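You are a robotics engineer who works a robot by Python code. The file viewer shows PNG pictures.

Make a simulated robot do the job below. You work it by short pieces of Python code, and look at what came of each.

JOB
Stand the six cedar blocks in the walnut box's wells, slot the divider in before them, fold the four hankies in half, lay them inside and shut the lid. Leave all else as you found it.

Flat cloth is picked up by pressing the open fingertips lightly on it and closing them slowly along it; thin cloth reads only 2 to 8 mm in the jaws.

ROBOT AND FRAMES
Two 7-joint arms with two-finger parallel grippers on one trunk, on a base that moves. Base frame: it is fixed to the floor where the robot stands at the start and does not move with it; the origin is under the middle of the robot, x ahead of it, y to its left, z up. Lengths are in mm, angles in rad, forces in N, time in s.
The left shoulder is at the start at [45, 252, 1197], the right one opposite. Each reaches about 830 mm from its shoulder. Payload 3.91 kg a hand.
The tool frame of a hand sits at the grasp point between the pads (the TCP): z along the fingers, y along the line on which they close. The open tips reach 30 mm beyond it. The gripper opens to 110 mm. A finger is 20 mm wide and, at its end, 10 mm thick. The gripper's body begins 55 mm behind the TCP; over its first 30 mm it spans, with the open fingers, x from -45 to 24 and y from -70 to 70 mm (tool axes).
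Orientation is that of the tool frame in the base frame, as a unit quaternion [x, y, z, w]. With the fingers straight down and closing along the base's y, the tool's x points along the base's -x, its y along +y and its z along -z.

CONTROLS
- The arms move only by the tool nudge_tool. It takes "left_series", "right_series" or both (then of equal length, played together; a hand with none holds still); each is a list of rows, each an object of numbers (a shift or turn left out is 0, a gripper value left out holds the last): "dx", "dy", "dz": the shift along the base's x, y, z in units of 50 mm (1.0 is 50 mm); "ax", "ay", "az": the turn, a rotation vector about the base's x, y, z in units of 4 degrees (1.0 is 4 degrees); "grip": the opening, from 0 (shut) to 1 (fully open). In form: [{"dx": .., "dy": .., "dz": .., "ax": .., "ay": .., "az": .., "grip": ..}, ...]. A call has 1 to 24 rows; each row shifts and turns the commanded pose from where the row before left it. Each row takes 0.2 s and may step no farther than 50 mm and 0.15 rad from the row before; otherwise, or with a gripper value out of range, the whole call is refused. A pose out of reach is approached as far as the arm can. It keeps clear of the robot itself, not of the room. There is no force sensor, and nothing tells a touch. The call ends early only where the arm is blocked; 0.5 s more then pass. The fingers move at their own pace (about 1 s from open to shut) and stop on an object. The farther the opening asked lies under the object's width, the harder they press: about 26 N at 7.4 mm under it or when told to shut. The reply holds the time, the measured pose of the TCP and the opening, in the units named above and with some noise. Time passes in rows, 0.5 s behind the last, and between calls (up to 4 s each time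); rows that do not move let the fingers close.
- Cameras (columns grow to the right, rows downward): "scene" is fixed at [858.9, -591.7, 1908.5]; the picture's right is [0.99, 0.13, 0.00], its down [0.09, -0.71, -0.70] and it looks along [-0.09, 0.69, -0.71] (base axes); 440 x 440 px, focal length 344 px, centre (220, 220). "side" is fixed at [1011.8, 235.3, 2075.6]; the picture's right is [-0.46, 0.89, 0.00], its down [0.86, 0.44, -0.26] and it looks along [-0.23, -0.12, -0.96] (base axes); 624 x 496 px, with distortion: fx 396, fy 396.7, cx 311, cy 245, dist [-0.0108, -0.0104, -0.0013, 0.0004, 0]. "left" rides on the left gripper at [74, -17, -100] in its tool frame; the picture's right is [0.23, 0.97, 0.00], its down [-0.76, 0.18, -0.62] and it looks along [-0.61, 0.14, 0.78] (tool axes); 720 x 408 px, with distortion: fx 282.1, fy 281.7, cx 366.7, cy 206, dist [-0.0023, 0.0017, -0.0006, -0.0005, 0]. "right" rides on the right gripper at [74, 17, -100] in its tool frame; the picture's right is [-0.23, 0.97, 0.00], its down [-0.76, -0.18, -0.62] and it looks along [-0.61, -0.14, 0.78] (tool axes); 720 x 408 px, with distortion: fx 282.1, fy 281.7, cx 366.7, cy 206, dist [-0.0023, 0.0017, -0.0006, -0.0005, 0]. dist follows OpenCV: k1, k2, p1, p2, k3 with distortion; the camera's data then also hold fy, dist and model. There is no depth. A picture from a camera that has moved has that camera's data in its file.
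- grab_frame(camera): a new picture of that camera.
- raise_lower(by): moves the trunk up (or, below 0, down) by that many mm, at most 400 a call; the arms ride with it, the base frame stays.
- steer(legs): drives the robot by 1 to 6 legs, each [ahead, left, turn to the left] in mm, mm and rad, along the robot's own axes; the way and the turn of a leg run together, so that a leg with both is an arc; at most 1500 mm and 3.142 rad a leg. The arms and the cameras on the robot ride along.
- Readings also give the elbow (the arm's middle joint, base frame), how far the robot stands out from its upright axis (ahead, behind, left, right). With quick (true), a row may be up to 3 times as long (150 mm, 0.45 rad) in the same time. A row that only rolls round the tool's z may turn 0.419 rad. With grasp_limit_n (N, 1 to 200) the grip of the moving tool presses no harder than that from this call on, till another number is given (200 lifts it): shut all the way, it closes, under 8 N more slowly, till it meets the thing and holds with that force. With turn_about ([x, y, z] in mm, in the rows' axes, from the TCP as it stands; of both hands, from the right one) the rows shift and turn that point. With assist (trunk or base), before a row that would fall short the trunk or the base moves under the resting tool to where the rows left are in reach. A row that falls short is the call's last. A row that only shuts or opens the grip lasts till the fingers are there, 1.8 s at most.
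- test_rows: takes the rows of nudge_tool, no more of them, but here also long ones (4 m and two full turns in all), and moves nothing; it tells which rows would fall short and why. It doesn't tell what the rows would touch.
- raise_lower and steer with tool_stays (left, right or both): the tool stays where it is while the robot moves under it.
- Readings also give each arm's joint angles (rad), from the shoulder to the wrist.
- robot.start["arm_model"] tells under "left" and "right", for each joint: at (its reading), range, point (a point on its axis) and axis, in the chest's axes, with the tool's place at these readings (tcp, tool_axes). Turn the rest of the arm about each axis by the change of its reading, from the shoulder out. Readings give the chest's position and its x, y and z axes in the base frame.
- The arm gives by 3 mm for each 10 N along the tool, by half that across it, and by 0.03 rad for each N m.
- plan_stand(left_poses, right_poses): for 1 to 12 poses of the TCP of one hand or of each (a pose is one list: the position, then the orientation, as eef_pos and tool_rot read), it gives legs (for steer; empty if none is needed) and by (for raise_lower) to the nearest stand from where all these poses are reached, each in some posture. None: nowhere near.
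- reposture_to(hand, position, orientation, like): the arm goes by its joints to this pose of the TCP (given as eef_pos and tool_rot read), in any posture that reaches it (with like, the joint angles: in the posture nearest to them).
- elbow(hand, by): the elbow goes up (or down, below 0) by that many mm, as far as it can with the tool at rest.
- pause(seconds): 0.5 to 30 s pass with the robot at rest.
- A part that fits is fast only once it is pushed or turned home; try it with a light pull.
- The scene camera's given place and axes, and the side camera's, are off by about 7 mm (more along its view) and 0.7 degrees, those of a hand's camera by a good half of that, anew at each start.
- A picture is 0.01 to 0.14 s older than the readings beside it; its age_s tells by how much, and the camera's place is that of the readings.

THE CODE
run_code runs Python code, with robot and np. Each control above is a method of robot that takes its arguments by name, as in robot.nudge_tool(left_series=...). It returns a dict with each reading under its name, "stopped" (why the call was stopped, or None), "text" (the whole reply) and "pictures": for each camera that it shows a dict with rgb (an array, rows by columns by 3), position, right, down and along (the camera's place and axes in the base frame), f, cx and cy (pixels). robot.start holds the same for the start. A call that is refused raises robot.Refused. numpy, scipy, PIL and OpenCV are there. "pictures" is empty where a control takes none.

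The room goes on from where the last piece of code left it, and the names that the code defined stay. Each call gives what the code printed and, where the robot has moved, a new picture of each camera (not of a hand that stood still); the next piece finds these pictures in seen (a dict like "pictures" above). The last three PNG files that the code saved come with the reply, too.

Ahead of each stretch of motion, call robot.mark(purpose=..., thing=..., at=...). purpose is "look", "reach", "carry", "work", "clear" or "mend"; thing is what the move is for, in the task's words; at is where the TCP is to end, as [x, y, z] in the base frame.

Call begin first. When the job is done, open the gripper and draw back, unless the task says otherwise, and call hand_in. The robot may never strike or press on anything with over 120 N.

Request:
begin()

```text
The code runs in /workdir/runs/start0.
time_s: 0.0
left_eef_pos: [264.2, 141.5, 1268.7]
left_tool_rot: [0.0, 1.0, 0.001, -0.001]
left_opening: 109.8
left_joint angles: [2.367, 0.616, -1.086, 2.15, -0.812, 1.92, -1.37]
left_elbow: [299.2, 423.2, 1334.8]
right_eef_pos: [347.1, -115.1, 1231.5]
right_tool_rot: [0.001, 1.0, 0.001, 0.001]
right_opening: 110.3
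right_joint angles: [2.218, 0.532, -1.171, 1.986, -1.082, 1.941, -1.539]
right_elbow: [327.1, -395.4, 1297.3]
trunk travel left (down, up): [-454.0, 60.0]
robot x, y, heading: [2.5, -0.9, 0.004]
stands out: [415.0, 280.0, 497.0, 469.0]
chest position: [27.6, 0.0, 1203.7]
chest axes: [[0.9398, 0.0, -0.3418], [0.0, 1.0, 0.0], [0.3418, 0.0, 0.9398]]
at 0 s; pictures: scene, right, left, side
```

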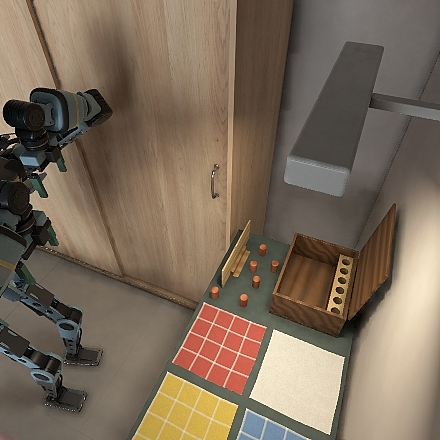

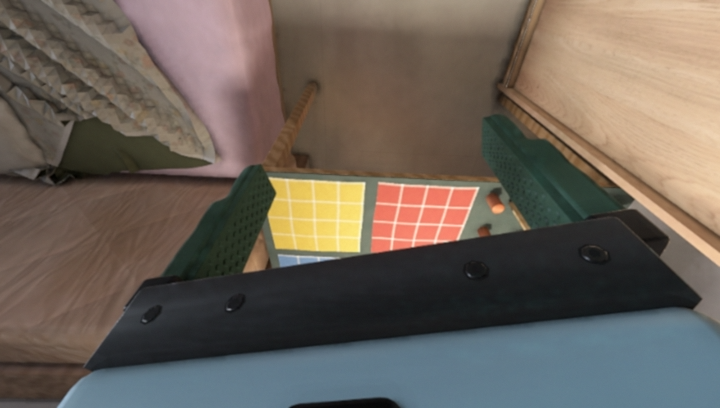

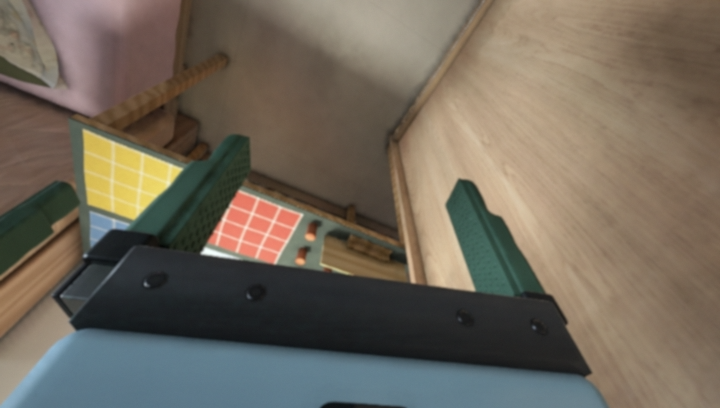

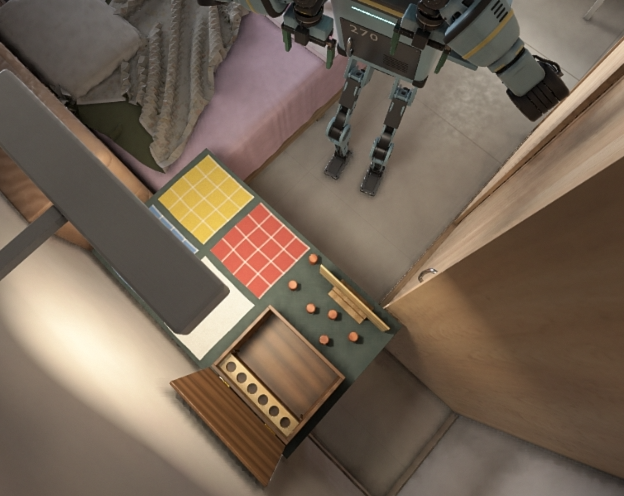

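```python
import numpy as np, cv2, json
from PIL import Image
st=robot.start
print(st.keys())
for k,v in st.items():
    if k not in('pictures',): print(k, v)
for c,p in st['pictures'].items():
    print(c,{k:(v if k!='rgb' else v.shape) for k,v in p.items()})
def save(name,img,s=1,box=None):
    a=np.asarray(img)
    if box is not None:
        x0,y0,x1,y1=box; a=a[y0:y1,x0:x1]
    if s!=1: a=cv2.resize(a,None,fx=s,fy=s,interpolation=cv2.INTER_CUBIC)
    Image.fromarray(a).save(name)
save('a.png',st['pictures']['scene']['rgb'],4,(120,190,420,440))
save('b.png',st['pictures']['side']['rgb'],4,(130,140,420,496))
```

```text
dict_keys(['stopped', 'text', 'time_s', 'left_eef_pos', 'left_tool_rot', 'left_opening', 'left_joint angles', 'left_elbow', 'right_eef_pos', 'right_tool_rot', 'right_opening', 'right_joint angles', 'right_elbow', 'trunk travel left (down, up)', 'robot x, y, heading', 'stands out', 'chest position', 'chest axes', 'pictures', 'arm_model'])
stopped None
text time_s: 0.0
left_eef_pos: [264.2, 141.5, 1268.7]
left_tool_rot: [0.0, 1.0, 0.001, -0.001]
left_opening: 109.8
left_joint angles: [2.367, 0.616, -1.086, 2.15, -0.812, 1.92, -1.37]
left_elbow: [299.2, 423.2, 1334.8]
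right_eef_pos: [347.1, -115.1, 1231.5]
right_tool_rot: [0.001, 1.0, 0.001, 0.001]
right_opening: 110.3
right_joint angles: [2.218, 0.532, -1.171, 1.986, -1.082, 1.941, -1.539]
right_elbow: [327.1, -395.4, 1297.3]
trunk travel left (down, up): [-454.0, 60.0]
robot x, y, heading: [2.5, -0.9, 0.004]
stands out: [415.0, 280.0, 497.0, 469.0]
chest position: [27.6, 0.0, 1203.7]
chest axes: [[0.9398, 0.0, -0.3418], [0.0, 1.0, 0.0], [0.3418, 0.0, 0.9398]]
time_s 0.0
left_eef_pos [264.2, 141.5, 1268.7]
left_tool_rot [0.0, 1.0, 0.001, -0.001]
left_opening 109.8
left_joint angles [2.367, 0.616, -1.086, 2.15, -0.812, 1.92, -1.37]
left_elbow [299.2, 423.2, 1334.8]
right_eef_pos [347.1, -115.1, 1231.5]
right_tool_rot [0.001, 1.0, 0.001, 0.001]
right_opening 110.3
right_joint angles [2.218, 0.532, -1.171, 1.986, -1.082, 1.941, -1.539]
right_elbow [327.1, -395.4, 1297.3]
trunk travel left (down, up) [-454.0, 60.0]
robot x, y, heading [2.5, -0.9, 0.004]
stands out [415.0, 280.0, 497.0, 469.0]
chest position [27.6, 0.0, 1203.7]
chest axes [[0.9398, 0.0, -0.3418], [0.0, 1.0, 0.0], [0.3418, 0.0, 0.9398]]
arm_model {'left': {'at': [2.36736, 0.61593, -1.08629, 2.15077, -0.81071, 1.92021, -1.37043], 'range': [[-1.15192, 2.96706], [-0.40143, 2.56563], [-2.56563, 2.56563], [0.03491, 2.51327], [-2.86234, 2.86234], [-2.00713, 2.00713], [-3.00197, 3.00197]], 'point': [[20.0, 182.0, 0.0], [20.0, 252.0, 0.0], [77.0, 309.7, 58.3], [210.7, 422.6, 214.9], [196.7, 334.7, 266.3], [135.6, 142.4, 320.3], [154.4, 142.4, 268.6]], 'axis': [[0.0, -1.0, 0.0], [-0.7149, 0.0, 0.6992], [-0.5707, -0.5778, -0.5835], [0.8208, -0.3802, -0.4263], [0.2923, 0.9207, -0.2584], [0.9212, -0.1985, 0.3346], [-0.3413, 0.0004, 0.9399]], 'slides': [False, False, False, False, False, False, False], 'tcp': [200.5, 142.3, 141.7], 'tool_axes':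 [[-0.9399, -0.0006, -0.3413], [-0.0005, 1.0, -0.0006], [0.3413, -0.0004, -0.9399]]}, 'right': {'at': [2.21884, 0.53285, -1.17112, 1.98618, -1.08123, 1.94133, -1.53851], 'range': [[-1.15192, 2.96706], [-0.40143, 2.56563], [-2.56563, 2.56563], [0.03491, 2.51327], [-2.86234, 2.86234], [-2.00713, 2.00713], [-3.00197, 3.00197]], 'point': [[20.0, -182.0, 0.0], [20.0, -252.0, 0.0], [88.6, -302.7, 51.9], [252.7, -397.3, 190.8], [258.4, -310.1, 244.9], [226.9, -115.6, 314.4], [245.7, -115.5, 262.7]], 'axis': [[0.0, -1.0, 0.0], [0.6036, 0.0, -0.7973], [0.6867, -0.508, 0.5199], [-0.7137, -0.3352, 0.6151], [-0.1507, 0.931, 0.3325], [-0.9393, -0.03, -0.3417], [0.3418, 0.002, -0.9398]], 'slides': [False, False, False, False, False, False, False], 'tcp': [291.9, -115.2, 135.9], 'tool_axes': [[-0.9398, 0.0022, -0.3418], [0.0014, 1.0, 0.0027], [0.3418, 0.002, -0.9398]]}}
scene {'position': array([ 858.9, -591.7, 1908.5]), 'right': array([0.9913, 0.1318, 0.    ]), 'down': array([ 0.094 , -0.7074, -0.7006]), 'along': array([-0.0923,  0.6944, -0.7136]), 'f': 344.3, 'cx': 220.0, 'cy': 220.0, 'age_s': 0.102, 'rgb': (440, 440, 3)}
right {'position': array([ 274.1,  -98.6, 1332.4]), 'right': array([0.2306, 0.973 , 0.0018]), 'down': array([ 0.7613, -0.1816,  0.6226]), 'along': array([ 0.6061, -0.1422, -0.7826]), 'f': 282.1, 'cx': 366.7, 'cy': 206.0, 'fy': 281.7, 'dist': array([-0.0023,  0.0017, -0.0006, -0.0005,  0.    ]), 'model': 'radial', 'age_s': 0.118, 'rgb': (408, 720, 3)}
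left {'position': array([ 192.6,  124.6, 1370.1]), 'right': array([-2.276e-01,  9.738e-01,  2.000e-04]), 'down': array([0.7632, 0.1782, 0.6212]), 'along': array([ 0.6048,  0.1416, -0.7837]), 'f': 282.1, 'cx': 366.7, 'cy': 206.0, 'fy': 281.7, 'dist': array([-0.0023,  0.0017, -0.0006, -0.0005,  0.    ]), 'model': 'radial', 'age_s': 0.097, 'rgb': (408, 720, 3)}
side {'position': array([1011.8,  235.3, 2075.6]), 'right': array([-0.4567,  0.8896,  0.    ]), 'down': array([ 0.8584,  0.4407, -0.2627]), 'along': array([-0.2337, -0.12  , -0.9649]), 'f': 396.0, 'cx': 311.0, 'cy': 245.0, 'fy': 396.7, 'dist': array([-0.0108, -0.0104, -0.0013,  0.0004,  0.    ]), 'model': 'radial', 'age_s': 0.101, 'rgb': (496, 624, 3)}
at 0 s; pictures: a.png, b.png
```

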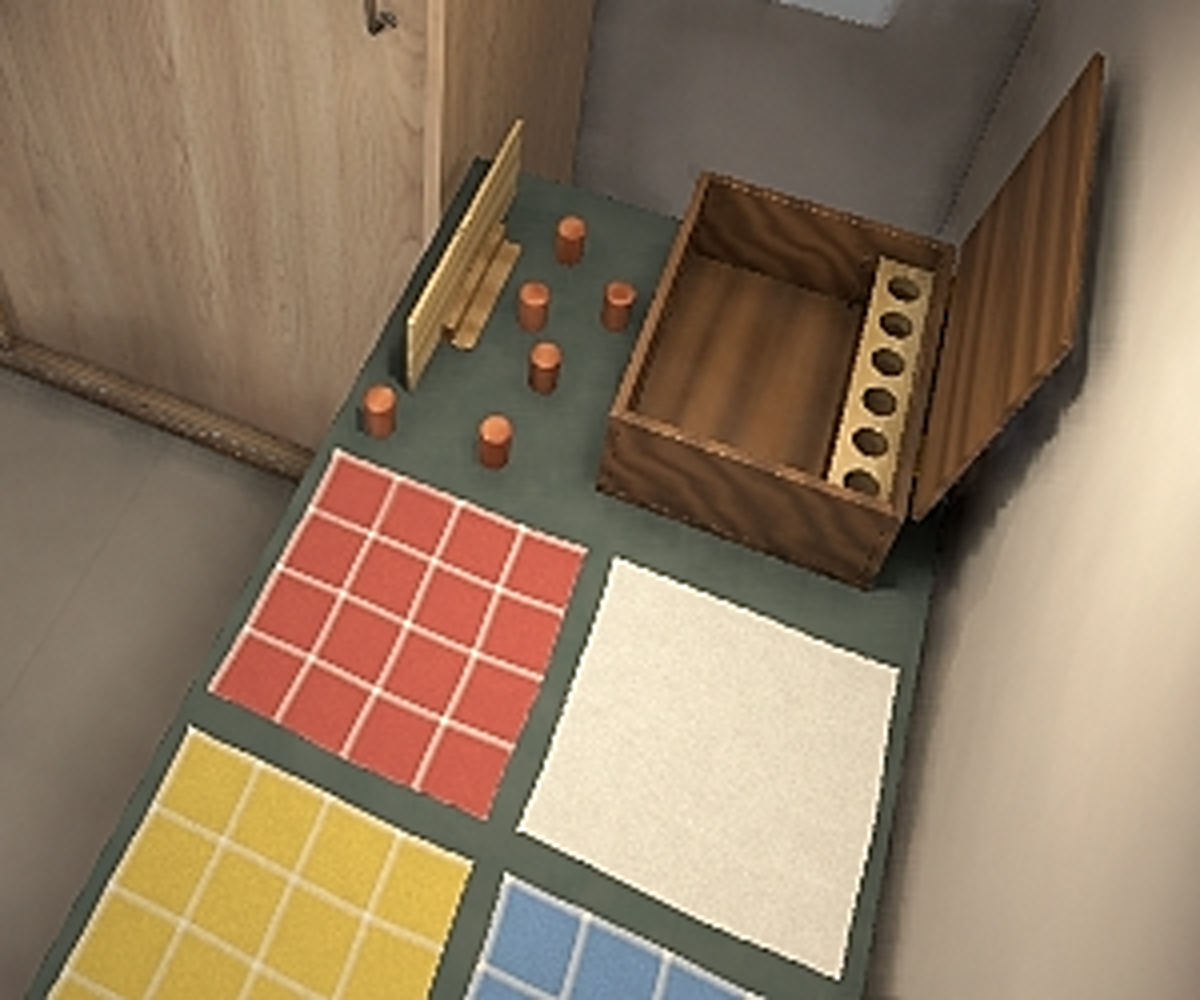

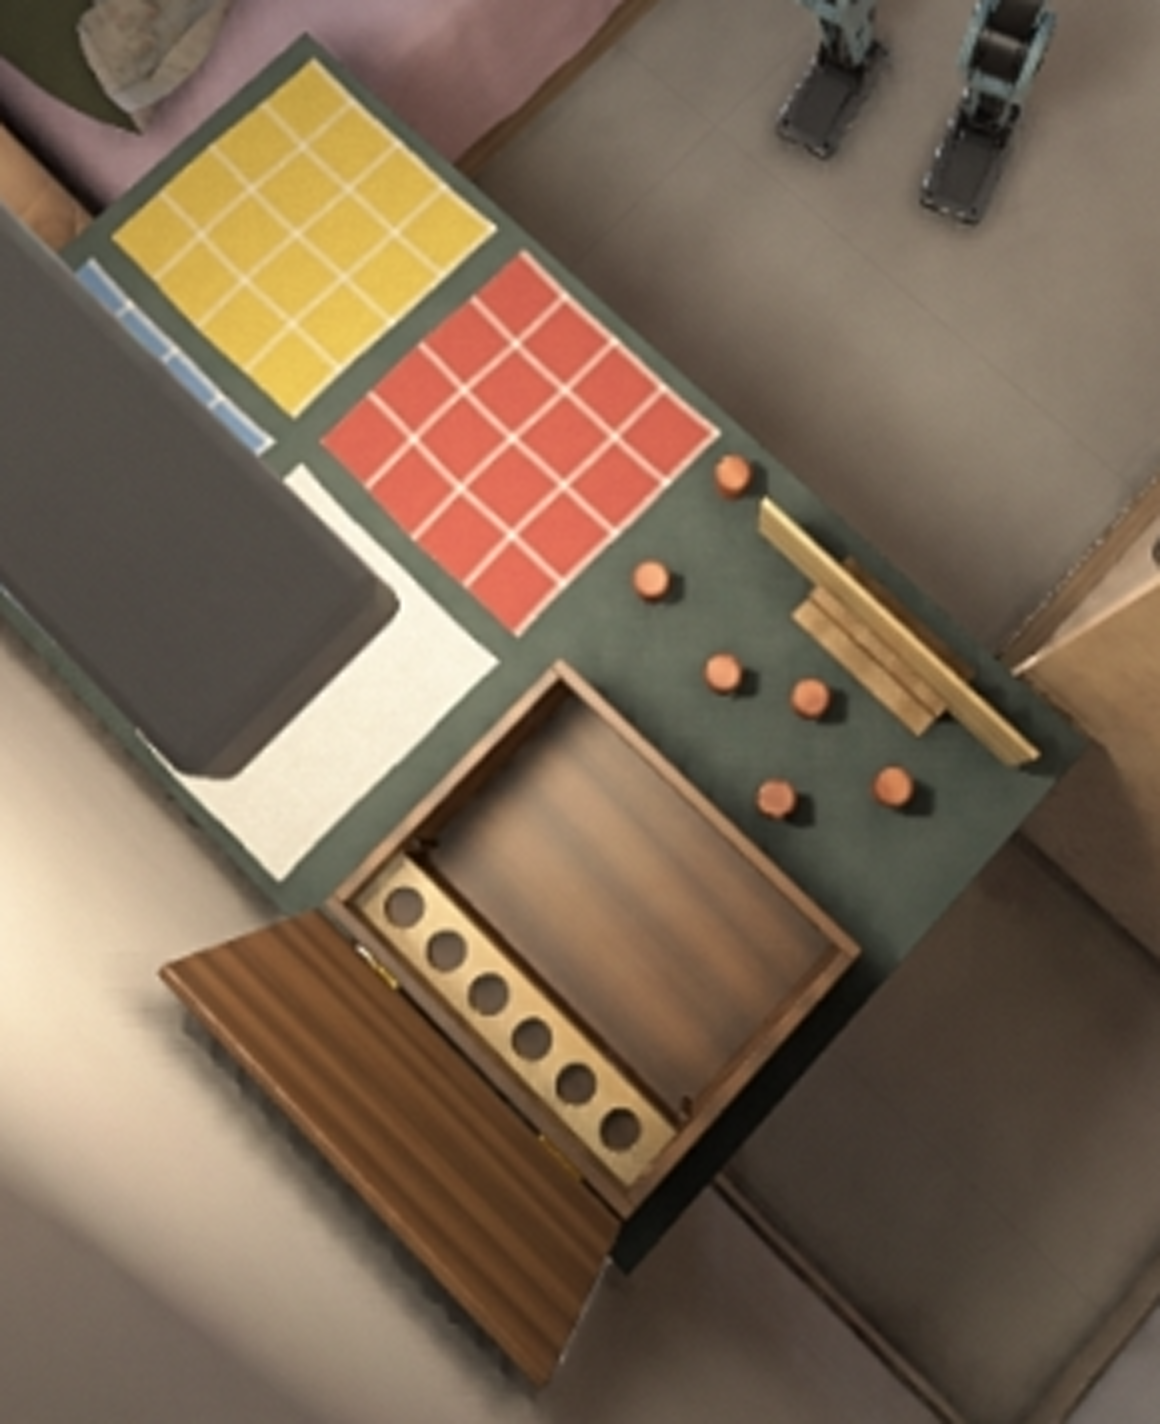

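```python
from scipy.spatial.transform import Rotation as Rot
from scipy.optimize import least_squares
np.set_printoptions(precision=1,suppress=True,linewidth=160)
def camK(p):
    return np.array([[p['f'],0,p['cx']],[0,p.get('fy',p['f']),p['cy']],[0,0,1.]]), np.array(p.get('dist',np.zeros(5)),float)
def camR(p):
    R=np.array([p['right'],p['down'],p['along']],float)
    u,s,vt=np.linalg.svd(R); return u@vt
def ray(p,uv):
    K,d=camK(p)
    n=cv2.undistortPoints(np.array([[uv]],float),K,d)[0,0]
    v=camR(p).T@np.array([n[0],n[1],1.]); return np.array(p['position'],float), v/np.linalg.norm(v)
def proj(p,X):
    K,d=camK(p); X=np.atleast_2d(np.array(X,float))
    Xc=(X-np.array(p['position']))@camR(p).T
    uv,_=cv2.projectPoints(Xc,np.zeros(3),np.zeros(3),K,d)
    return uv[:,0,:]
def onz(p,uv,z):
    o,v=ray(p,uv); return o+v*(z-o[2])/v[2]
def tri(obs):
    A=np.zeros((3,3));b=np.zeros(3)
    rs=[ray(p,uv) for p,uv in obs]
    for o,v in rs:
        M=np.eye(3)-np.outer(v,v);A+=M;b+=M@o
    X=np.linalg.solve(A,b)
    return X,[round(float(np.linalg.norm(np.cross(X-o,v))),1) for o,v in rs]
def grab(c,n=1):
    ps=[robot.grab_frame(camera=c)['pictures'][c] for i in range(n)]
    p=dict(ps[-1]); p['rgb']=np.clip(np.mean([q['rgb'].astype(float) for q in ps],0)+.5,0,255).astype(np.uint8)
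    return p
SC=grab('scene',6);SD=grab('side',6);R0=grab('right',4);L0=grab('left',4)
def a2(u,v): return (120+(u+.5)/4-.5,190+(v+.5)/4-.5)
def b2(u,v): return (130+(u+.5)/4-.5,140+(v+.5)/4-.5)
pts={'red_nl':((338,450),(720,433)),'red_fl':((587,548),(518,636)),'red_fr':((487,820),(320,441)),'red_nr':((208,690),(524,250)),
'yel_nl':((190,726),(497,229)),'yel_fl':((473,861),(294,417)),'wh_nl':((615,558),(499,661)),'wh_nr':((517,829),(303,464)),'wh_fl':((898,669),(280,882)),
'bl_nl':((507,873),(274,441)),
'box_nr':((611,414),(558,660)),'box_nl':((703,172),(860,952)),'box_fl':((955,245),(627,1218)),'box_fr':((903,515),(330,896)),
'lid_l':((1102,54),(543,1386)),'lid_r':((1072,345),(160,970)),
'div_r':((410,320),(765,500)),'div_l':((520,120),(1038,756)),
'b1':((379,396),(733,474)),'b2':((495,427),(651,579)),'b3':((545,353),(722,672)),'b4':((533,293),(810,697)),'b5':((618,292),(775,798)),'b6':((571,226),(892,786)),
'w1':((861,482),(404,906)),'w2':((870,441),(446,950)),'w3':((879,401),(489,994)),'w4':((888,362),(532,1039)),'w5':((896,325),(576,1084)),'w6':((904,289),(620,1129)),
'tab_nl':((478,158),(1090,742))}
P={}
for k,(a,b) in pts.items():
    X,e=tri([(SC,a2(*a)),(SD,b2(*b))]);P[k]=X;print(k,X,e)
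save('a.png',SC['rgb'],3);save('b.png',SD['rgb'],2);save('c.png',R0['rgb'],2)
```

```text
red_nl [709.9  74.5 779.7] [0.9, 0.9]
red_fl [940.7   5.8 782.2] [3.4, 3.4]
red_fr [ 873.1 -225.9  773.8] [3.9, 3.9]
red_nr [ 639.1 -155.9  771. ] [1.1, 1.1]
yel_nl [ 632.1 -186.6  771.4] [0.4, 0.4]
yel_fl [ 865.1 -256.4  774.3] [3.9, 3.9]
wh_nl [965.5   1.3 778.9] [3.5, 3.5]
wh_nr [ 896.6 -228.9  772.3] [3.7, 3.7]
wh_fl [1197.3  -67.6  781.5] [5.1, 5.1]
bl_nl [ 891.1 -261.   773.4] [4.0, 4.0]
box_nr [948.2  63.2 908.1] [1.7, 1.7]
box_nl [1030.2  349.4  911.2] [1.6, 1.6]
box_fl [1257.2  283.9  914.8] [4.1, 4.1]
box_fr [1173.5   -1.5  912. ] [7.6, 7.6]
lid_l [1294.8  271.5 1171.6] [5.5, 5.5]
lid_r [1215.6  -13.3 1165.6] [7.0, 7.0]
div_r [768.4 143.8 898.9] [0.4, 0.4]
div_l [848.3 406.4 901.7] [0.6, 0.6]
b1 [745.7 105.8 828.9] [0.4, 0.4]
b2 [853.   86.7 829.9] [0.8, 0.8]
b3 [892.8 170.6 833.3] [0.8, 0.8]
b4 [877.8 240.3 831.9] [0.0, 0.0]
b5 [959.2 250.4 834.8] [0.5, 0.5]
b6 [910.2 325.8 837.7] [0.1, 0.1]
w1 [1156.2   44.   878.7] [4.6, 4.6]
w2 [1168.6   86.   876.9] [4.3, 4.3]
w3 [1180.7  128.3  876.4] [4.3, 4.3]
w4 [1192.9  170.4  877.3] [4.3, 4.3]
w5 [1204.7  212.6  877.7] [4.2, 4.2]
w6 [1216.2  254.1  879.8] [4.2, 4.2]
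tab_nl [804.1 455.6 786.3] [1.5, 1.5]
at 0 s; pictures: a.png, b.png, c.png
```

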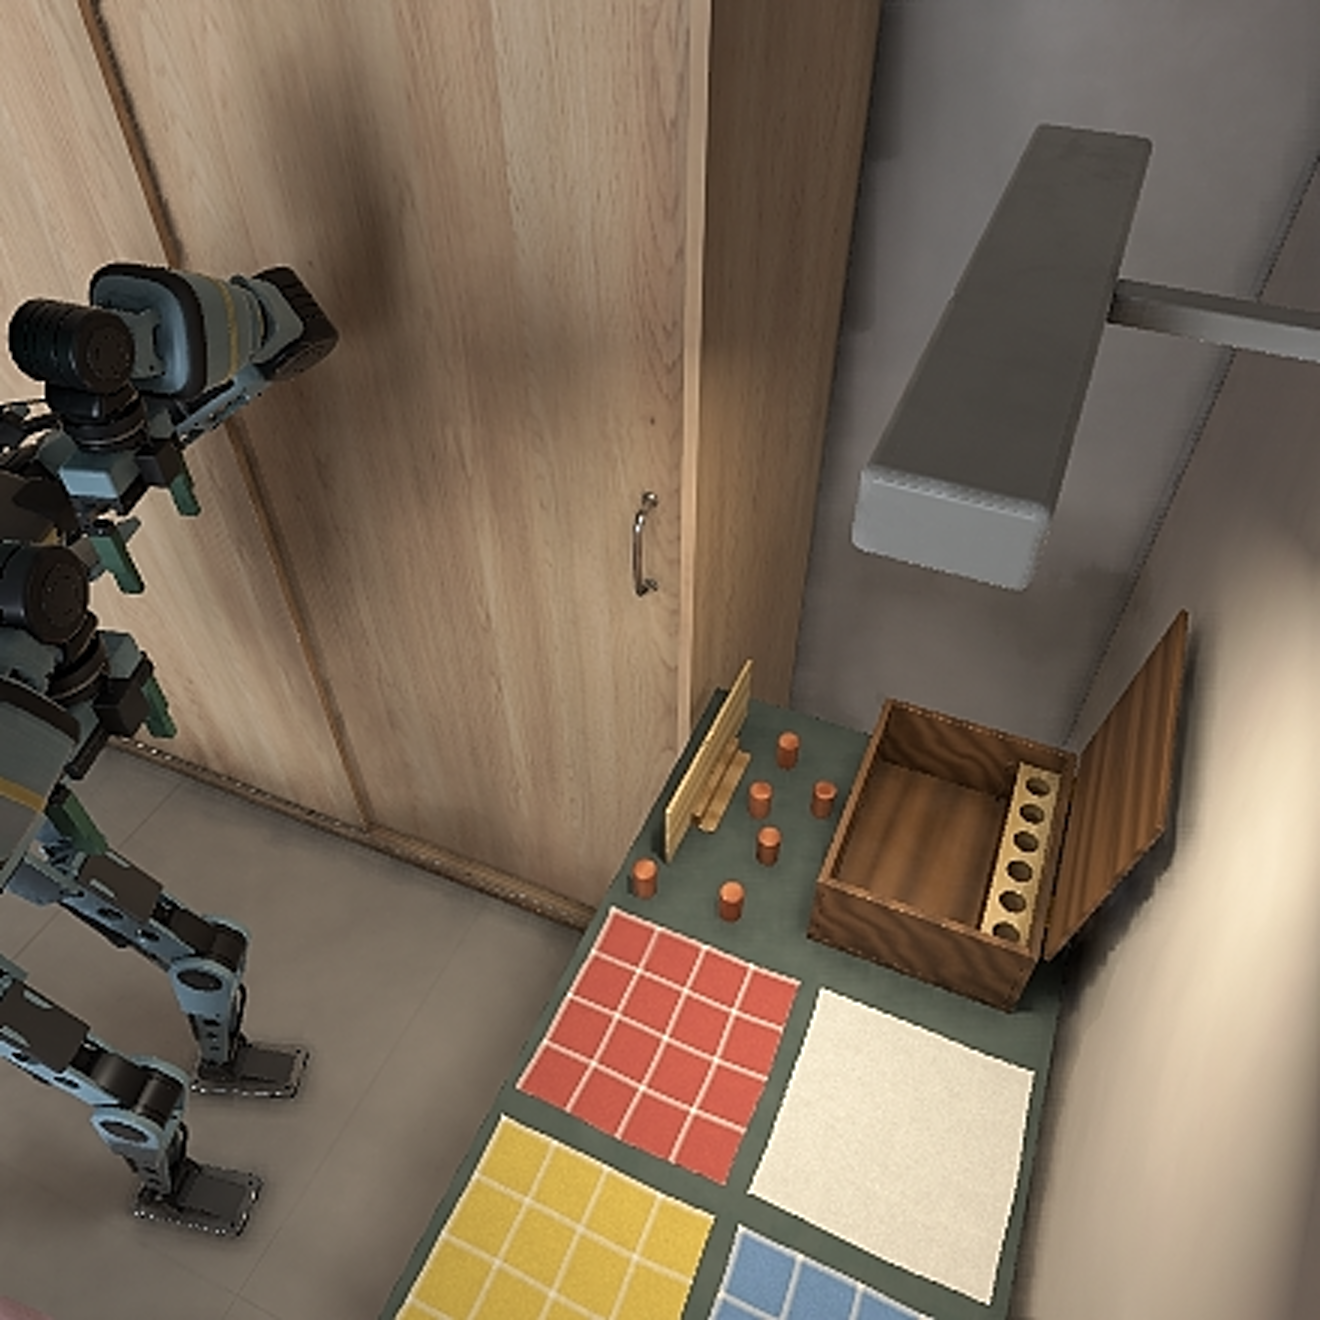

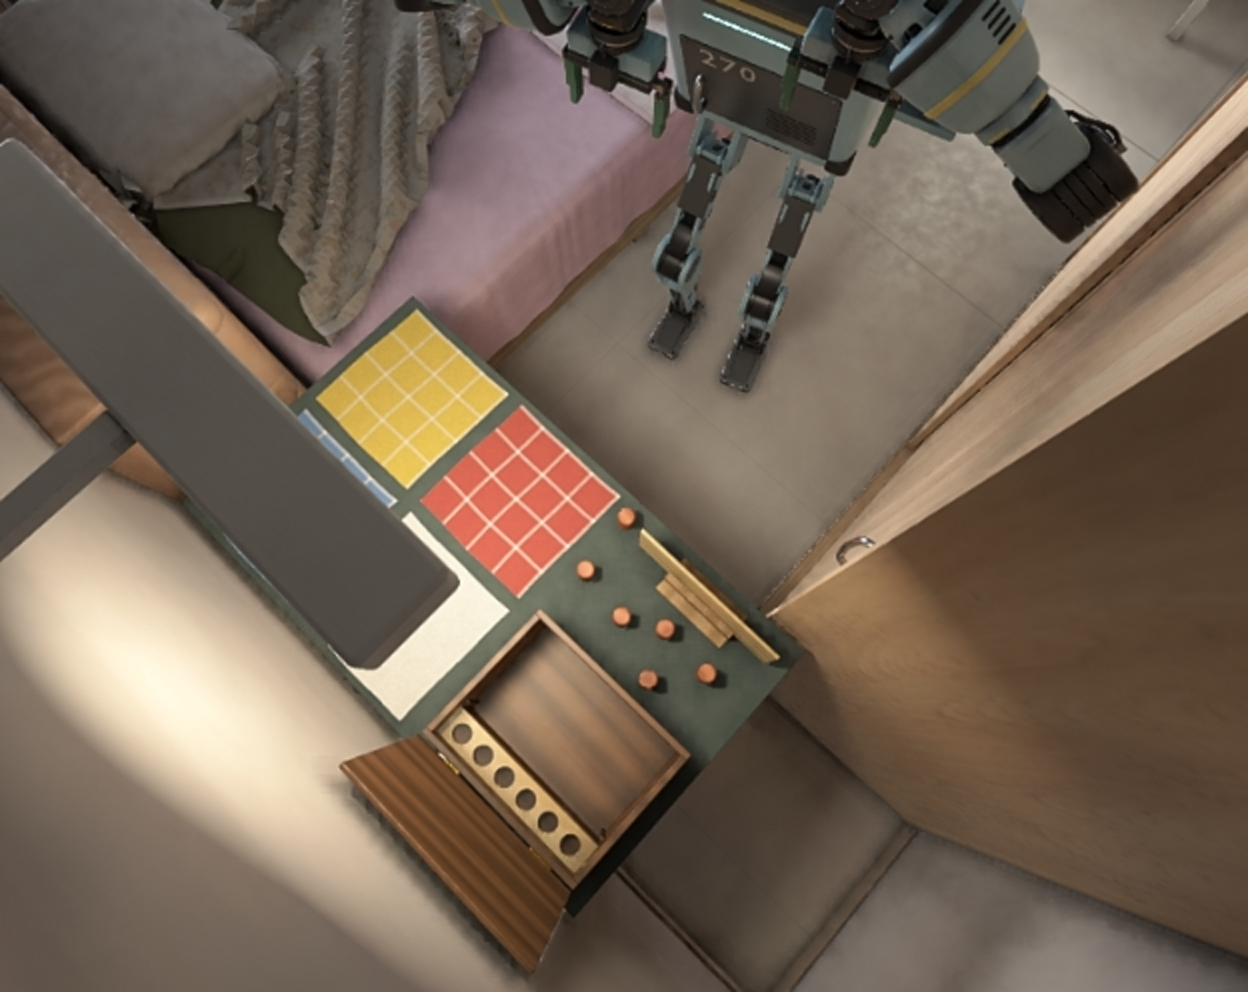

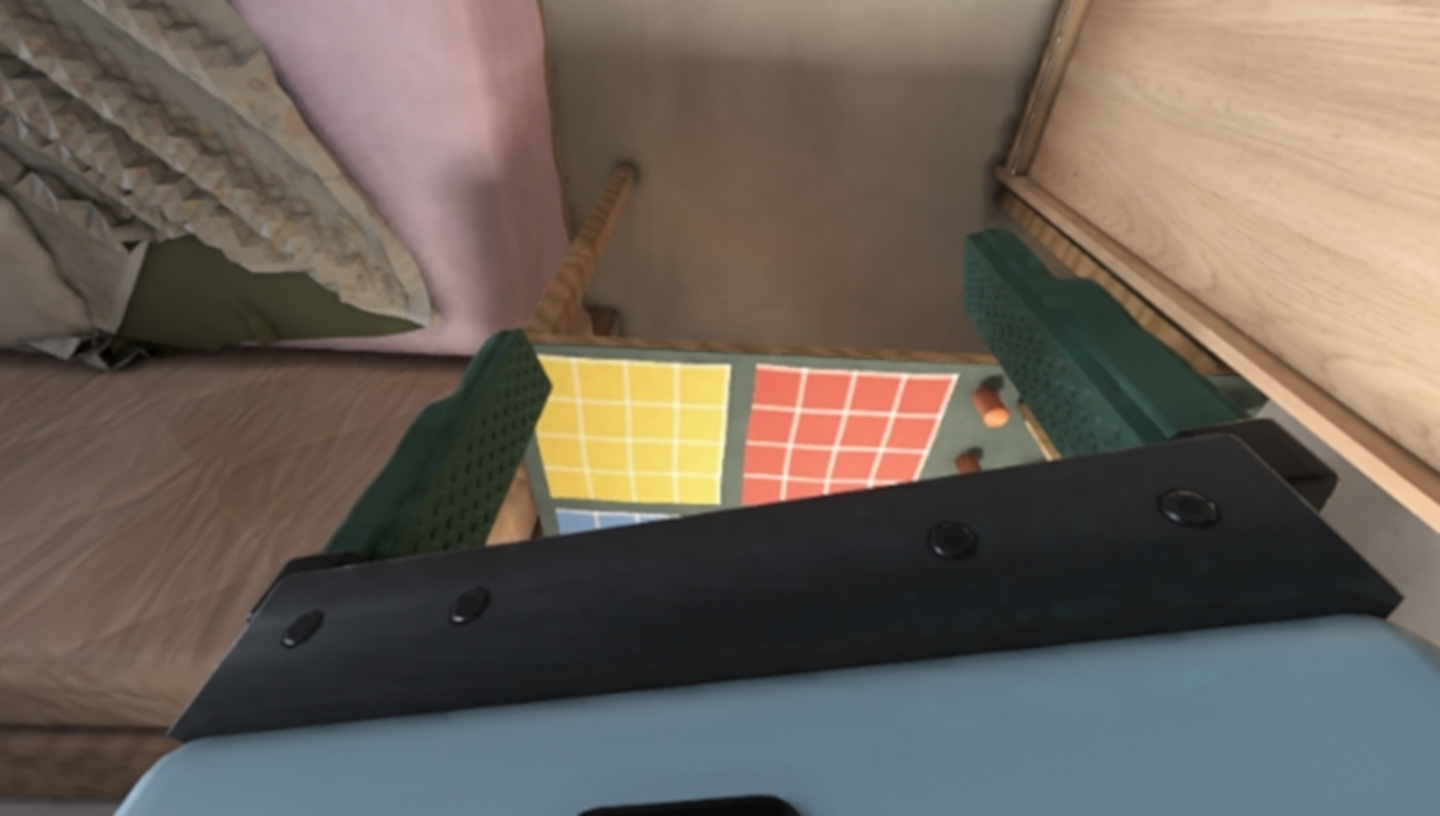

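```python
def rectify(p,z,u0,u1,v0,v1,s=1.0,th=None):
    th=TH if th is None else th
    us=np.arange(u1,u0,-1/s); vs=np.arange(v1,v0,-1/s)
    U,V=np.meshgrid(us,vs,indexing='ij')
    X=np.stack([U*np.cos(th)-V*np.sin(th),U*np.sin(th)+V*np.cos(th),np.full_like(U,z)],-1).reshape(-1,3)
    K,d=camK(p); Xc=(X-np.array(p['position']))@camR(p).T
    x=Xc[:,0]/Xc[:,2];y=Xc[:,1]/Xc[:,2];r2=x*x+y*y
    rad=1+d[0]*r2+d[1]*r2*r2
    xd=x*rad+2*d[2]*x*y+d[3]*(r2+2*x*x); yd=y*rad+d[2]*(r2+2*y*y)+2*d[3]*x*y
    mx=(K[0,0]*xd+K[0,2]);my=(K[1,1]*yd+K[1,2]); mx[Xc[:,2]<=0]=-10
    return cv2.remap(p['rgb'],mx.reshape(U.shape).astype(np.float32),my.reshape(U.shape).astype(np.float32),cv2.INTER_CUBIC)
TH=np.radians(-16)
def T(X):
    X=np.array(X,float);c,s=np.cos(TH),np.sin(TH)
    return np.stack([X[...,0]*c+X[...,1]*s,-X[...,0]*s+X[...,1]*c,X[...,2]],-1)
def B(U):
    U=np.array(U,float);c,s=np.cos(TH),np.sin(TH)
    return np.stack([U[...,0]*c-U[...,1]*s,U[...,0]*s+U[...,1]*c,U[...,2]],-1)
for k,v in P.items(): print(k,T(v))
ims=[rectify(p,778,600,1200,-300,700,0.7) for p in (SC,SD,R0,L0)]
save('a.png',np.vstack([np.hstack(ims[:2]),np.hstack(ims[2:])]))
save('b.png',L0['rgb'],2)
# wardrobe / lamp
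s3=lambda u,v:((u+.5)/3-.5,(v+.5)/3-.5); s2=lambda u,v:((u+.5)/2-.5,(v+.5)/2-.5)
print('handle top',[ (T(x[0]),x[1]) for x in [tri([(SC,s3(650,498)),(SD,s2(869,544))])]])
print('handle bot',[ (T(x[0]),x[1]) for x in [tri([(SC,s3(651,586)),(SD,s2(843,560))])]])
print('lamp',[ (T(x[0]),x[1]) for x in [tri([(SC,s3(1038,125)),(SD,s2(447,575))]),tri([(SC,s3(1152,140)),(SD,s2(355,668))]),tri([(SC,s3(863,468)),(SD,s2(10,138))])]])
print('ward floor R0',T(onz(R0,s2(1003,178),0)),T(onz(R0,s2(1062,0),0)))
print('ward floor SC',T(onz(SC,s3(590,932),0)),T(onz(SC,s3(120,755),0)))
print('ward floor SD',T(onz(SD,s2(752,612),0)),T(onz(SD,s2(912,830),0)))
print('leg',T(onz(R0,s2(626,170),0)))
print('bed',T(onz(SD,s2(495,362),0)),T(onz(SD,s2(640,240),0)))
```

```text
red_nl [661.9 267.3 779.7]
red_fl [902.6 264.9 782.2]
red_fr [901.5  23.5 773.8]
red_nr [657.3  26.3 771. ]
yel_nl [659.1  -5.1 771.4]
yel_fl [902.3  -8.  774.3]
wh_nl [927.7 267.4 778.9]
wh_nr [925.   27.1 772.3]
wh_fl [1169.5  265.   781.5]
bl_nl [928.5  -5.2 773.4]
box_nr [894.1 322.1 908.1]
box_nl [894.  619.8 911.2]
box_fl [1130.2  619.4  914.8]
box_fr [1128.4  322.   912. ]
lid_l [1169.8  617.9 1171.6]
lid_r [1172.2  322.3 1165.6]
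div_r [699.  350.  898.9]
div_l [703.4 624.5 901.7]
b1 [687.7 307.2 828.9]
b2 [796.  318.5 829.9]
b3 [811.2 410.  833.3]
b4 [777.5 473.  831.9]
b5 [853.  505.1 834.8]
b6 [785.1 564.1 837.7]
w1 [1099.3  361.   878.7]
w2 [1099.6  404.8  876.9]
w3 [1099.6  448.7  876.4]
w4 [1099.7  492.6  877.3]
w5 [1099.5  536.4  877.7]
w6 [1099.1  579.5  879.8]
tab_nl [647.4 659.6 786.3]
handle top [(array([ 572.7,  591. , 1157.1]), [1.2, 1.2])]
handle bot [(array([ 567.4,  592.9, 1015.1]), [3.5, 3.5])]
lamp [(array([ 924.9,  397.8, 1681.8]), [3.2, 3.2]), (array([ 990.2,  397.7, 1681.1]), [5.9, 5.9]), (array([ 924.1,    7.4, 1673.8]), [2.5, 2.5])]
ward floor R0 [641.6 611.4   0. ] [314.9 612.    0. ]
ward floor SC [418.2 610.1   0. ] [-814.  584.   -0.]
ward floor SD [503.8 589.3   0. ] [ 638.3 1222.2    0. ]
leg [ 664. -242.    0.]
bed [ 468.2 -404.3    0. ] [-101.4 -370.6    0. ]
at 0 s; pictures: a.png, b.png
```

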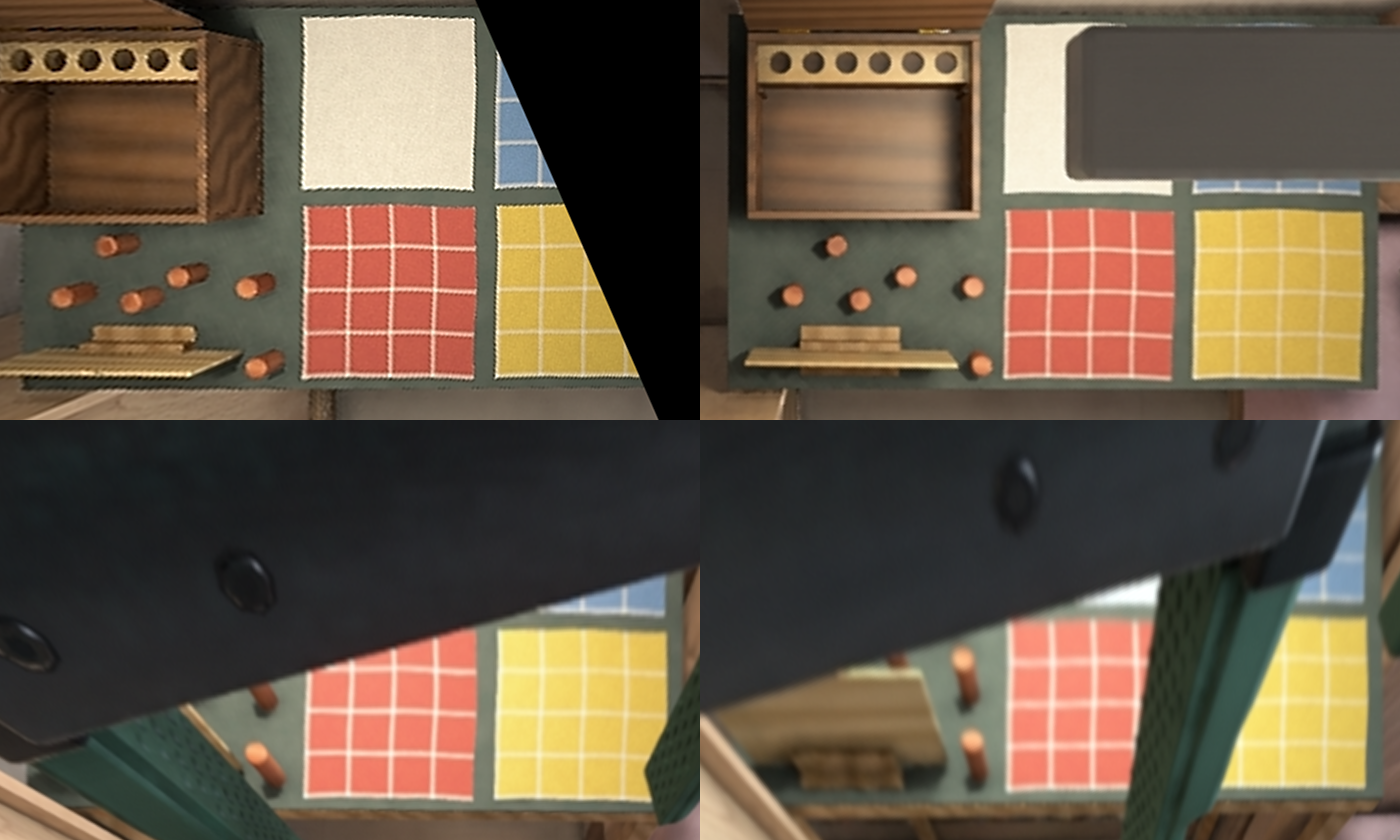

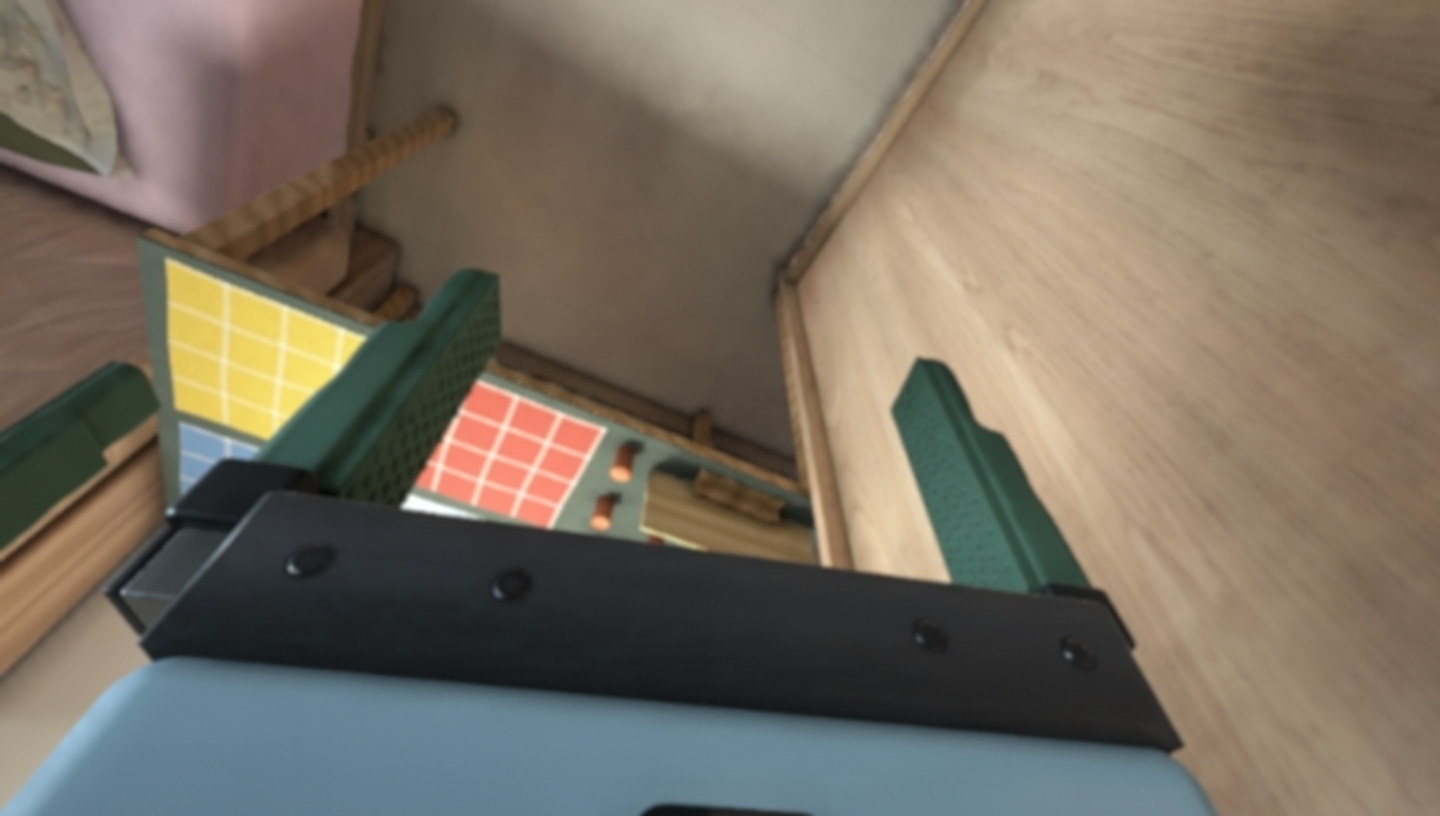

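```python
from scipy import ndimage as ndi
def grid_pts(p,z,name,u0,v0,pitch=60.5,s=1.0,thr=0.55,show=None):
    # interior crossings of a checked hanky, near-right corner at u0,v0
    U0,U1,V0,V1=u0-30,u0+275,v0-30,v0+275
    im=rectify(p,z,U0,U1,V0,V1,s).astype(np.float32)
    g=im[...,2] if name!='bl' else im[...,0]
    t=np.zeros((33,33),np.float32); t[14:19,:]=1;t[:,14:19]=1; t=cv2.GaussianBlur(t,(0,0),2.0)
    c=cv2.matchTemplate(g,t,cv2.TM_CCOEFF_NORMED)
    out={}
    for i in (1,2,3):
        for j in (1,2,3):
            r=int(U1-(u0+i*pitch))-16;q=int(V1-(v0+j*pitch))-16
            w=c[r-18:r+19,q-18:q+19]; a,b=np.unravel_index(w.argmax(),w.shape)
            if w.max()<thr or min(a,b)<1 or max(a,b)>35: continue
            da=.5*(w[a-1,b]-w[a+1,b])/(w[a-1,b]-2*w[a,b]+w[a+1,b]);db=.5*(w[a,b-1]-w[a,b+1])/(w[a,b-1]-2*w[a,b]+w[a,b+1])
            u=U1-(r-18+a+da+16);v=V1-(q-18+b+db+16)
            out[f'{name}{i}{j}']=(proj(p,B([u,v,z]))[0],np.array([u,v]),w.max())
    return out
OBS=[] # (view, point name, uv, sigma)
VIEWS={'SC':('scene',SC,None),'SD':('side',SD,None),'R0':('right',R0,None),'L0':('left',L0,None)}
for vn,(c,p,_) in VIEWS.items():
    for nm,u0,v0 in (('red',658,25),('yel',658,-247)):
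        o=grid_pts(p,778,nm,u0,v0,thr=.7)
        for k,(uv,w,sc) in o.items():
            OBS.append((vn,k,uv,0.3)); 
        print(vn,nm,{k[3:]:(tuple(np.round(w,0)),round(float(sc),2)) for k,(uv,w,sc) in o.items()})
```

```text
SC red {'11': ((np.float64(726.0), np.float64(82.0)), 0.93), '12': ((np.float64(726.0), np.float64(143.0)), 0.95), '13': ((np.float64(726.0), np.float64(204.0)), 0.95), '21': ((np.float64(786.0), np.float64(79.0)), 0.93), '22': ((np.float64(788.0), np.float64(141.0)), 0.94), '23': ((np.float64(787.0), np.float64(202.0)), 0.95), '31': ((np.float64(847.0), np.float64(79.0)), 0.93), '32': ((np.float64(849.0), np.float64(140.0)), 0.95), '33': ((np.float64(848.0), np.float64(201.0)), 0.95)}
SC yel {'12': ((np.float64(727.0), np.float64(-132.0)), 0.97), '13': ((np.float64(727.0), np.float64(-72.0)), 0.97), '22': ((np.float64(789.0), np.float64(-135.0)), 0.97), '23': ((np.float64(788.0), np.float64(-73.0)), 0.98), '33': ((np.float64(849.0), np.float64(-75.0)), 0.97)}
SD red {'11': ((np.float64(723.0), np.float64(84.0)), 0.97), '12': ((np.float64(724.0), np.float64(144.0)), 0.98), '13': ((np.float64(724.0), np.float64(203.0)), 0.99), '21': ((np.float64(783.0), np.float64(81.0)), 0.97), '22': ((np.float64(784.0), np.float64(141.0)), 0.98), '23': ((np.float64(783.0), np.float64(202.0)), 0.98), '31': ((np.float64(842.0), np.float64(81.0)), 0.97), '32': ((np.float64(844.0), np.float64(140.0)), 0.98), '33': ((np.float64(843.0), np.float64(200.0)), 0.99)}
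SD yel {'11': ((np.float64(723.0), np.float64(-186.0)), 0.94), '12': ((np.float64(723.0), np.float64(-126.0)), 0.96), '13': ((np.float64(724.0), np.float64(-67.0)), 0.95), '21': ((np.float64(782.0), np.float64(-189.0)), 0.94), '22': ((np.float64(784.0), np.float64(-129.0)), 0.94), '23': ((np.float64(783.0), np.float64(-68.0)), 0.95), '31': ((np.float64(842.0), np.float64(-189.0)), 0.94), '32': ((np.float64(844.0), np.float64(-130.0)), 0.95), '33': ((np.float64(843.0), np.float64(-70.0)), 0.96)}
R0 red {'11': ((np.float64(723.0), np.float64(82.0)), 0.96), '12': ((np.float64(724.0), np.float64(142.0)), 0.97), '13': ((np.float64(725.0), np.float64(202.0)), 0.97), '21': ((np.float64(783.0), np.float64(78.0)), 0.95), '22': ((np.float64(785.0), np.float64(139.0)), 0.95), '23': ((np.float64(785.0), np.float64(200.0)), 0.96), '31': ((np.float64(843.0), np.float64(78.0)), 0.94), '32': ((np.float64(846.0), np.float64(138.0)), 0.95), '33': ((np.float64(844.0), np.float64(198.0)), 0.76)}
R0 yel {'11': ((np.float64(720.0), np.float64(-190.0)), 0.93), '12': ((np.float64(722.0), np.float64(-130.0)), 0.94), '13': ((np.float64(723.0), np.float64(-70.0)), 0.94), '21': ((np.float64(780.0), np.float64(-193.0)), 0.91), '22': ((np.float64(783.0), np.float64(-133.0)), 0.91), '23': ((np.float64(782.0), np.float64(-72.0)), 0.92), '31': ((np.float64(841.0), np.float64(-194.0)), 0.9), '32': ((np.float64(843.0), np.float64(-134.0)), 0.9), '33': ((np.float64(842.0), np.float64(-74.0)), 0.9)}
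L0 red {'12': ((np.float64(736.0), np.float64(140.0)), 0.91), '13': ((np.float64(735.0), np.float64(199.0)), 0.9), '22': ((np.float64(796.0), np.float64(138.0)), 0.89), '23': ((np.float64(795.0), np.float64(198.0)), 0.88), '31': ((np.float64(855.0), np.float64(78.0)), 0.83), '32': ((np.float64(856.0), np.float64(137.0)), 0.88), '33': ((np.float64(854.0), np.float64(197.0)), 0.87)}
L0 yel {}
at 0 s; pictures: none, as the robot has not moved
```

```python
AM=st['arm_model']
def fk(hand,q,full=False):
    m=AM[hand]; R=np.eye(3); t=np.zeros(3); pts=[];axs=[]
    for i in range(7):
        a=np.array(m['axis'][i]);a=a/np.linalg.norm(a);p=np.array(m['point'][i])
        pts.append(R@p+t);axs.append(R@a)
        Ri=Rot.from_rotvec(a*(q[i]-m['at'][i])).as_matrix()
        t=R@(p-Ri@p)+t; R=R@Ri
    tcp=R@np.array(m['tcp'])+t; Rt=R@np.array(m['tool_axes']).T
    return (tcp,Rt,np.array(pts),np.array(axs)) if full else (tcp,Rt)
for h in('left','right'):
    tcp,Rt,pts,axs=fk(h,np.zeros(7),True);print(h,tcp,pts,np.round(axs,2),Rt,sep='\n')
def toolR(yaw=0,pitch=0,roll=0):
    # table-frame attitude: yaw about z (deg, from table u), pitch: fingers lean forward (deg), roll: spin about tool z
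    R0=np.diag([-1.,1,-1])
    return Rot.from_euler('z',np.degrees(TH)+yaw,degrees=True).as_matrix()@Rot.from_euler('y',-pitch,degrees=True).as_matrix()@R0@Rot.from_euler('z',roll,degrees=True).as_matrix()
def pose(U,R): return [float(x) for x in B(U)]+[float(x) for x in Rot.from_matrix(R).as_quat()]
print(toolR(16,30).round(2))
r=robot.plan_stand(left_poses=[pose([1099,580,900],toolR(0,30)),pose([1099,361,900],toolR(0,30)),pose([688,307,810],toolR(0,30)),pose([785,564,810],toolR(0,30))])
print(r['text'])
r=robot.plan_stand(right_poses=[pose([1150,-230,810],toolR(0,0)),pose([680,-230,810],toolR(0,0))],left_poses=[pose([1150,-30,810],toolR(0,0)),pose([680,-30,810],toolR(0,0))])
print(r['text'])
r=robot.test_rows(left_series=[{'dx':12,'dz':-8}]);print(r['text'])
```

```text
left
[  20.  252. -830.]
[[  20.   182.     0. ]
 [  20.   252.     0. ]
 [  20.   252.   -99.9]
 [  50.   252.  -332.8]
 [  20.   252.  -431.1]
 [  19.9  252.  -640. ]
 [  19.9  252.  -695. ]]
[[ 0. -1.  0.]
 [ 1.  0. -0.]
 [ 0. -0.  1.]
 [ 0. -1. -0.]
 [ 0. -0.  1.]
 [ 0. -1. -0.]
 [ 0. -0.  1.]]
[[-1. -0. -0.]
 [-0.  1.  0.]
 [ 0.  0. -1.]]
right
[  20. -252. -830.]
[[  20.  -182.     0. ]
 [  20.  -252.     0. ]
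 [  20.  -252.   -99.9]
 [  49.9 -252.  -332.8]
 [  19.9 -252.  -431.1]
 [  19.9 -252.  -640.1]
 [  19.9 -252.  -695.1]]
[[ 0. -1.  0.]
 [-1.  0.  0.]
 [-0. -0. -1.]
 [-0. -1.  0.]
 [ 0. -0. -1.]
 [-0. -1.  0.]
 [ 0. -0. -1.]]
[[-1.  0.  0.]
 [-0.  1. -0.]
 [-0. -0. -1.]]
[[-0.9  0.   0.5]
 [ 0.   1.   0. ]
 [-0.5  0.  -0.9]]
legs: [[525.0, 75.0, 0.0], [0.0, 0.0, -0.262]]
by: 0.0
legs: None
by: None
left hand would fall short: row 1 (row 1: the arm is stretched; short by 221.0 mm and 0.0 rad; no clear posture reaches the last pose from here; it does with the base 200.0 mm ahead and 0.0 to the left and the trunk moved by -150.0; with assist the robot looks for a place from which the rows are in reach)
at 0 s; pictures: scene, side
```

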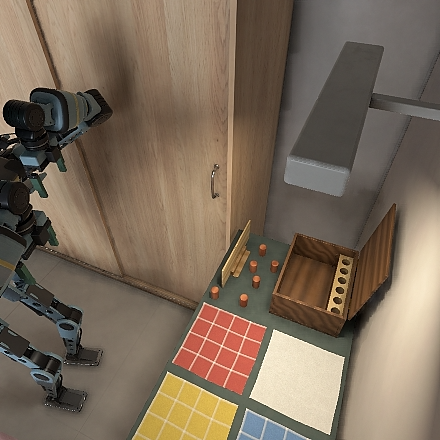

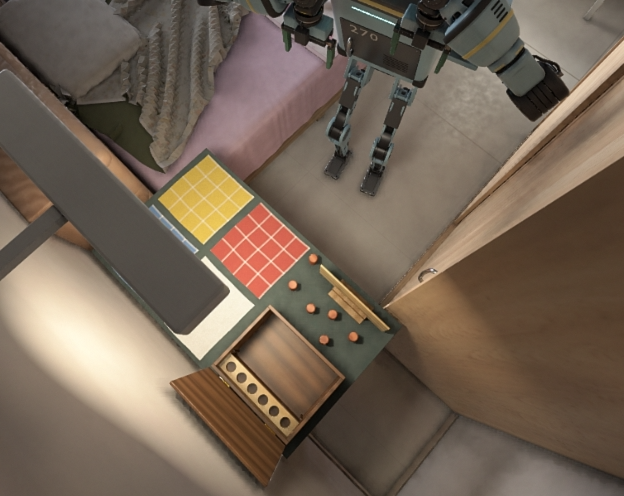

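```python
save('a.png',SC['rgb'],4,(0,70,140,430));save('b.png',SD['rgb'],3,(180,0,600,220))
print('toe R',tri([(SC,s3(255,1205)),(SD,s2(660,352))]))
print('toe L',tri([(SC,s3(302,1072)),(SD,s2(735,387))]))
print('knee R',tri([(SC,s3(165,1105)),(SD,s2(673,265))]))
print('knee L',tri([(SC,s3(235,955)),(SD,s2(762,312))]))
```

```text
toe R (array([  95.4, -114.8,   -3.2]), [0.1, 0.1])
toe L (array([ 86. , 120.5, -17.8]), [2.3, 2.3])
knee R (array([  81.9, -113.2,  428.9]), [6.5, 6.5])
knee L (array([ 87.5, 121.5, 424.5]), [0.3, 0.3])
at 0 s; pictures: a.png, b.png
```

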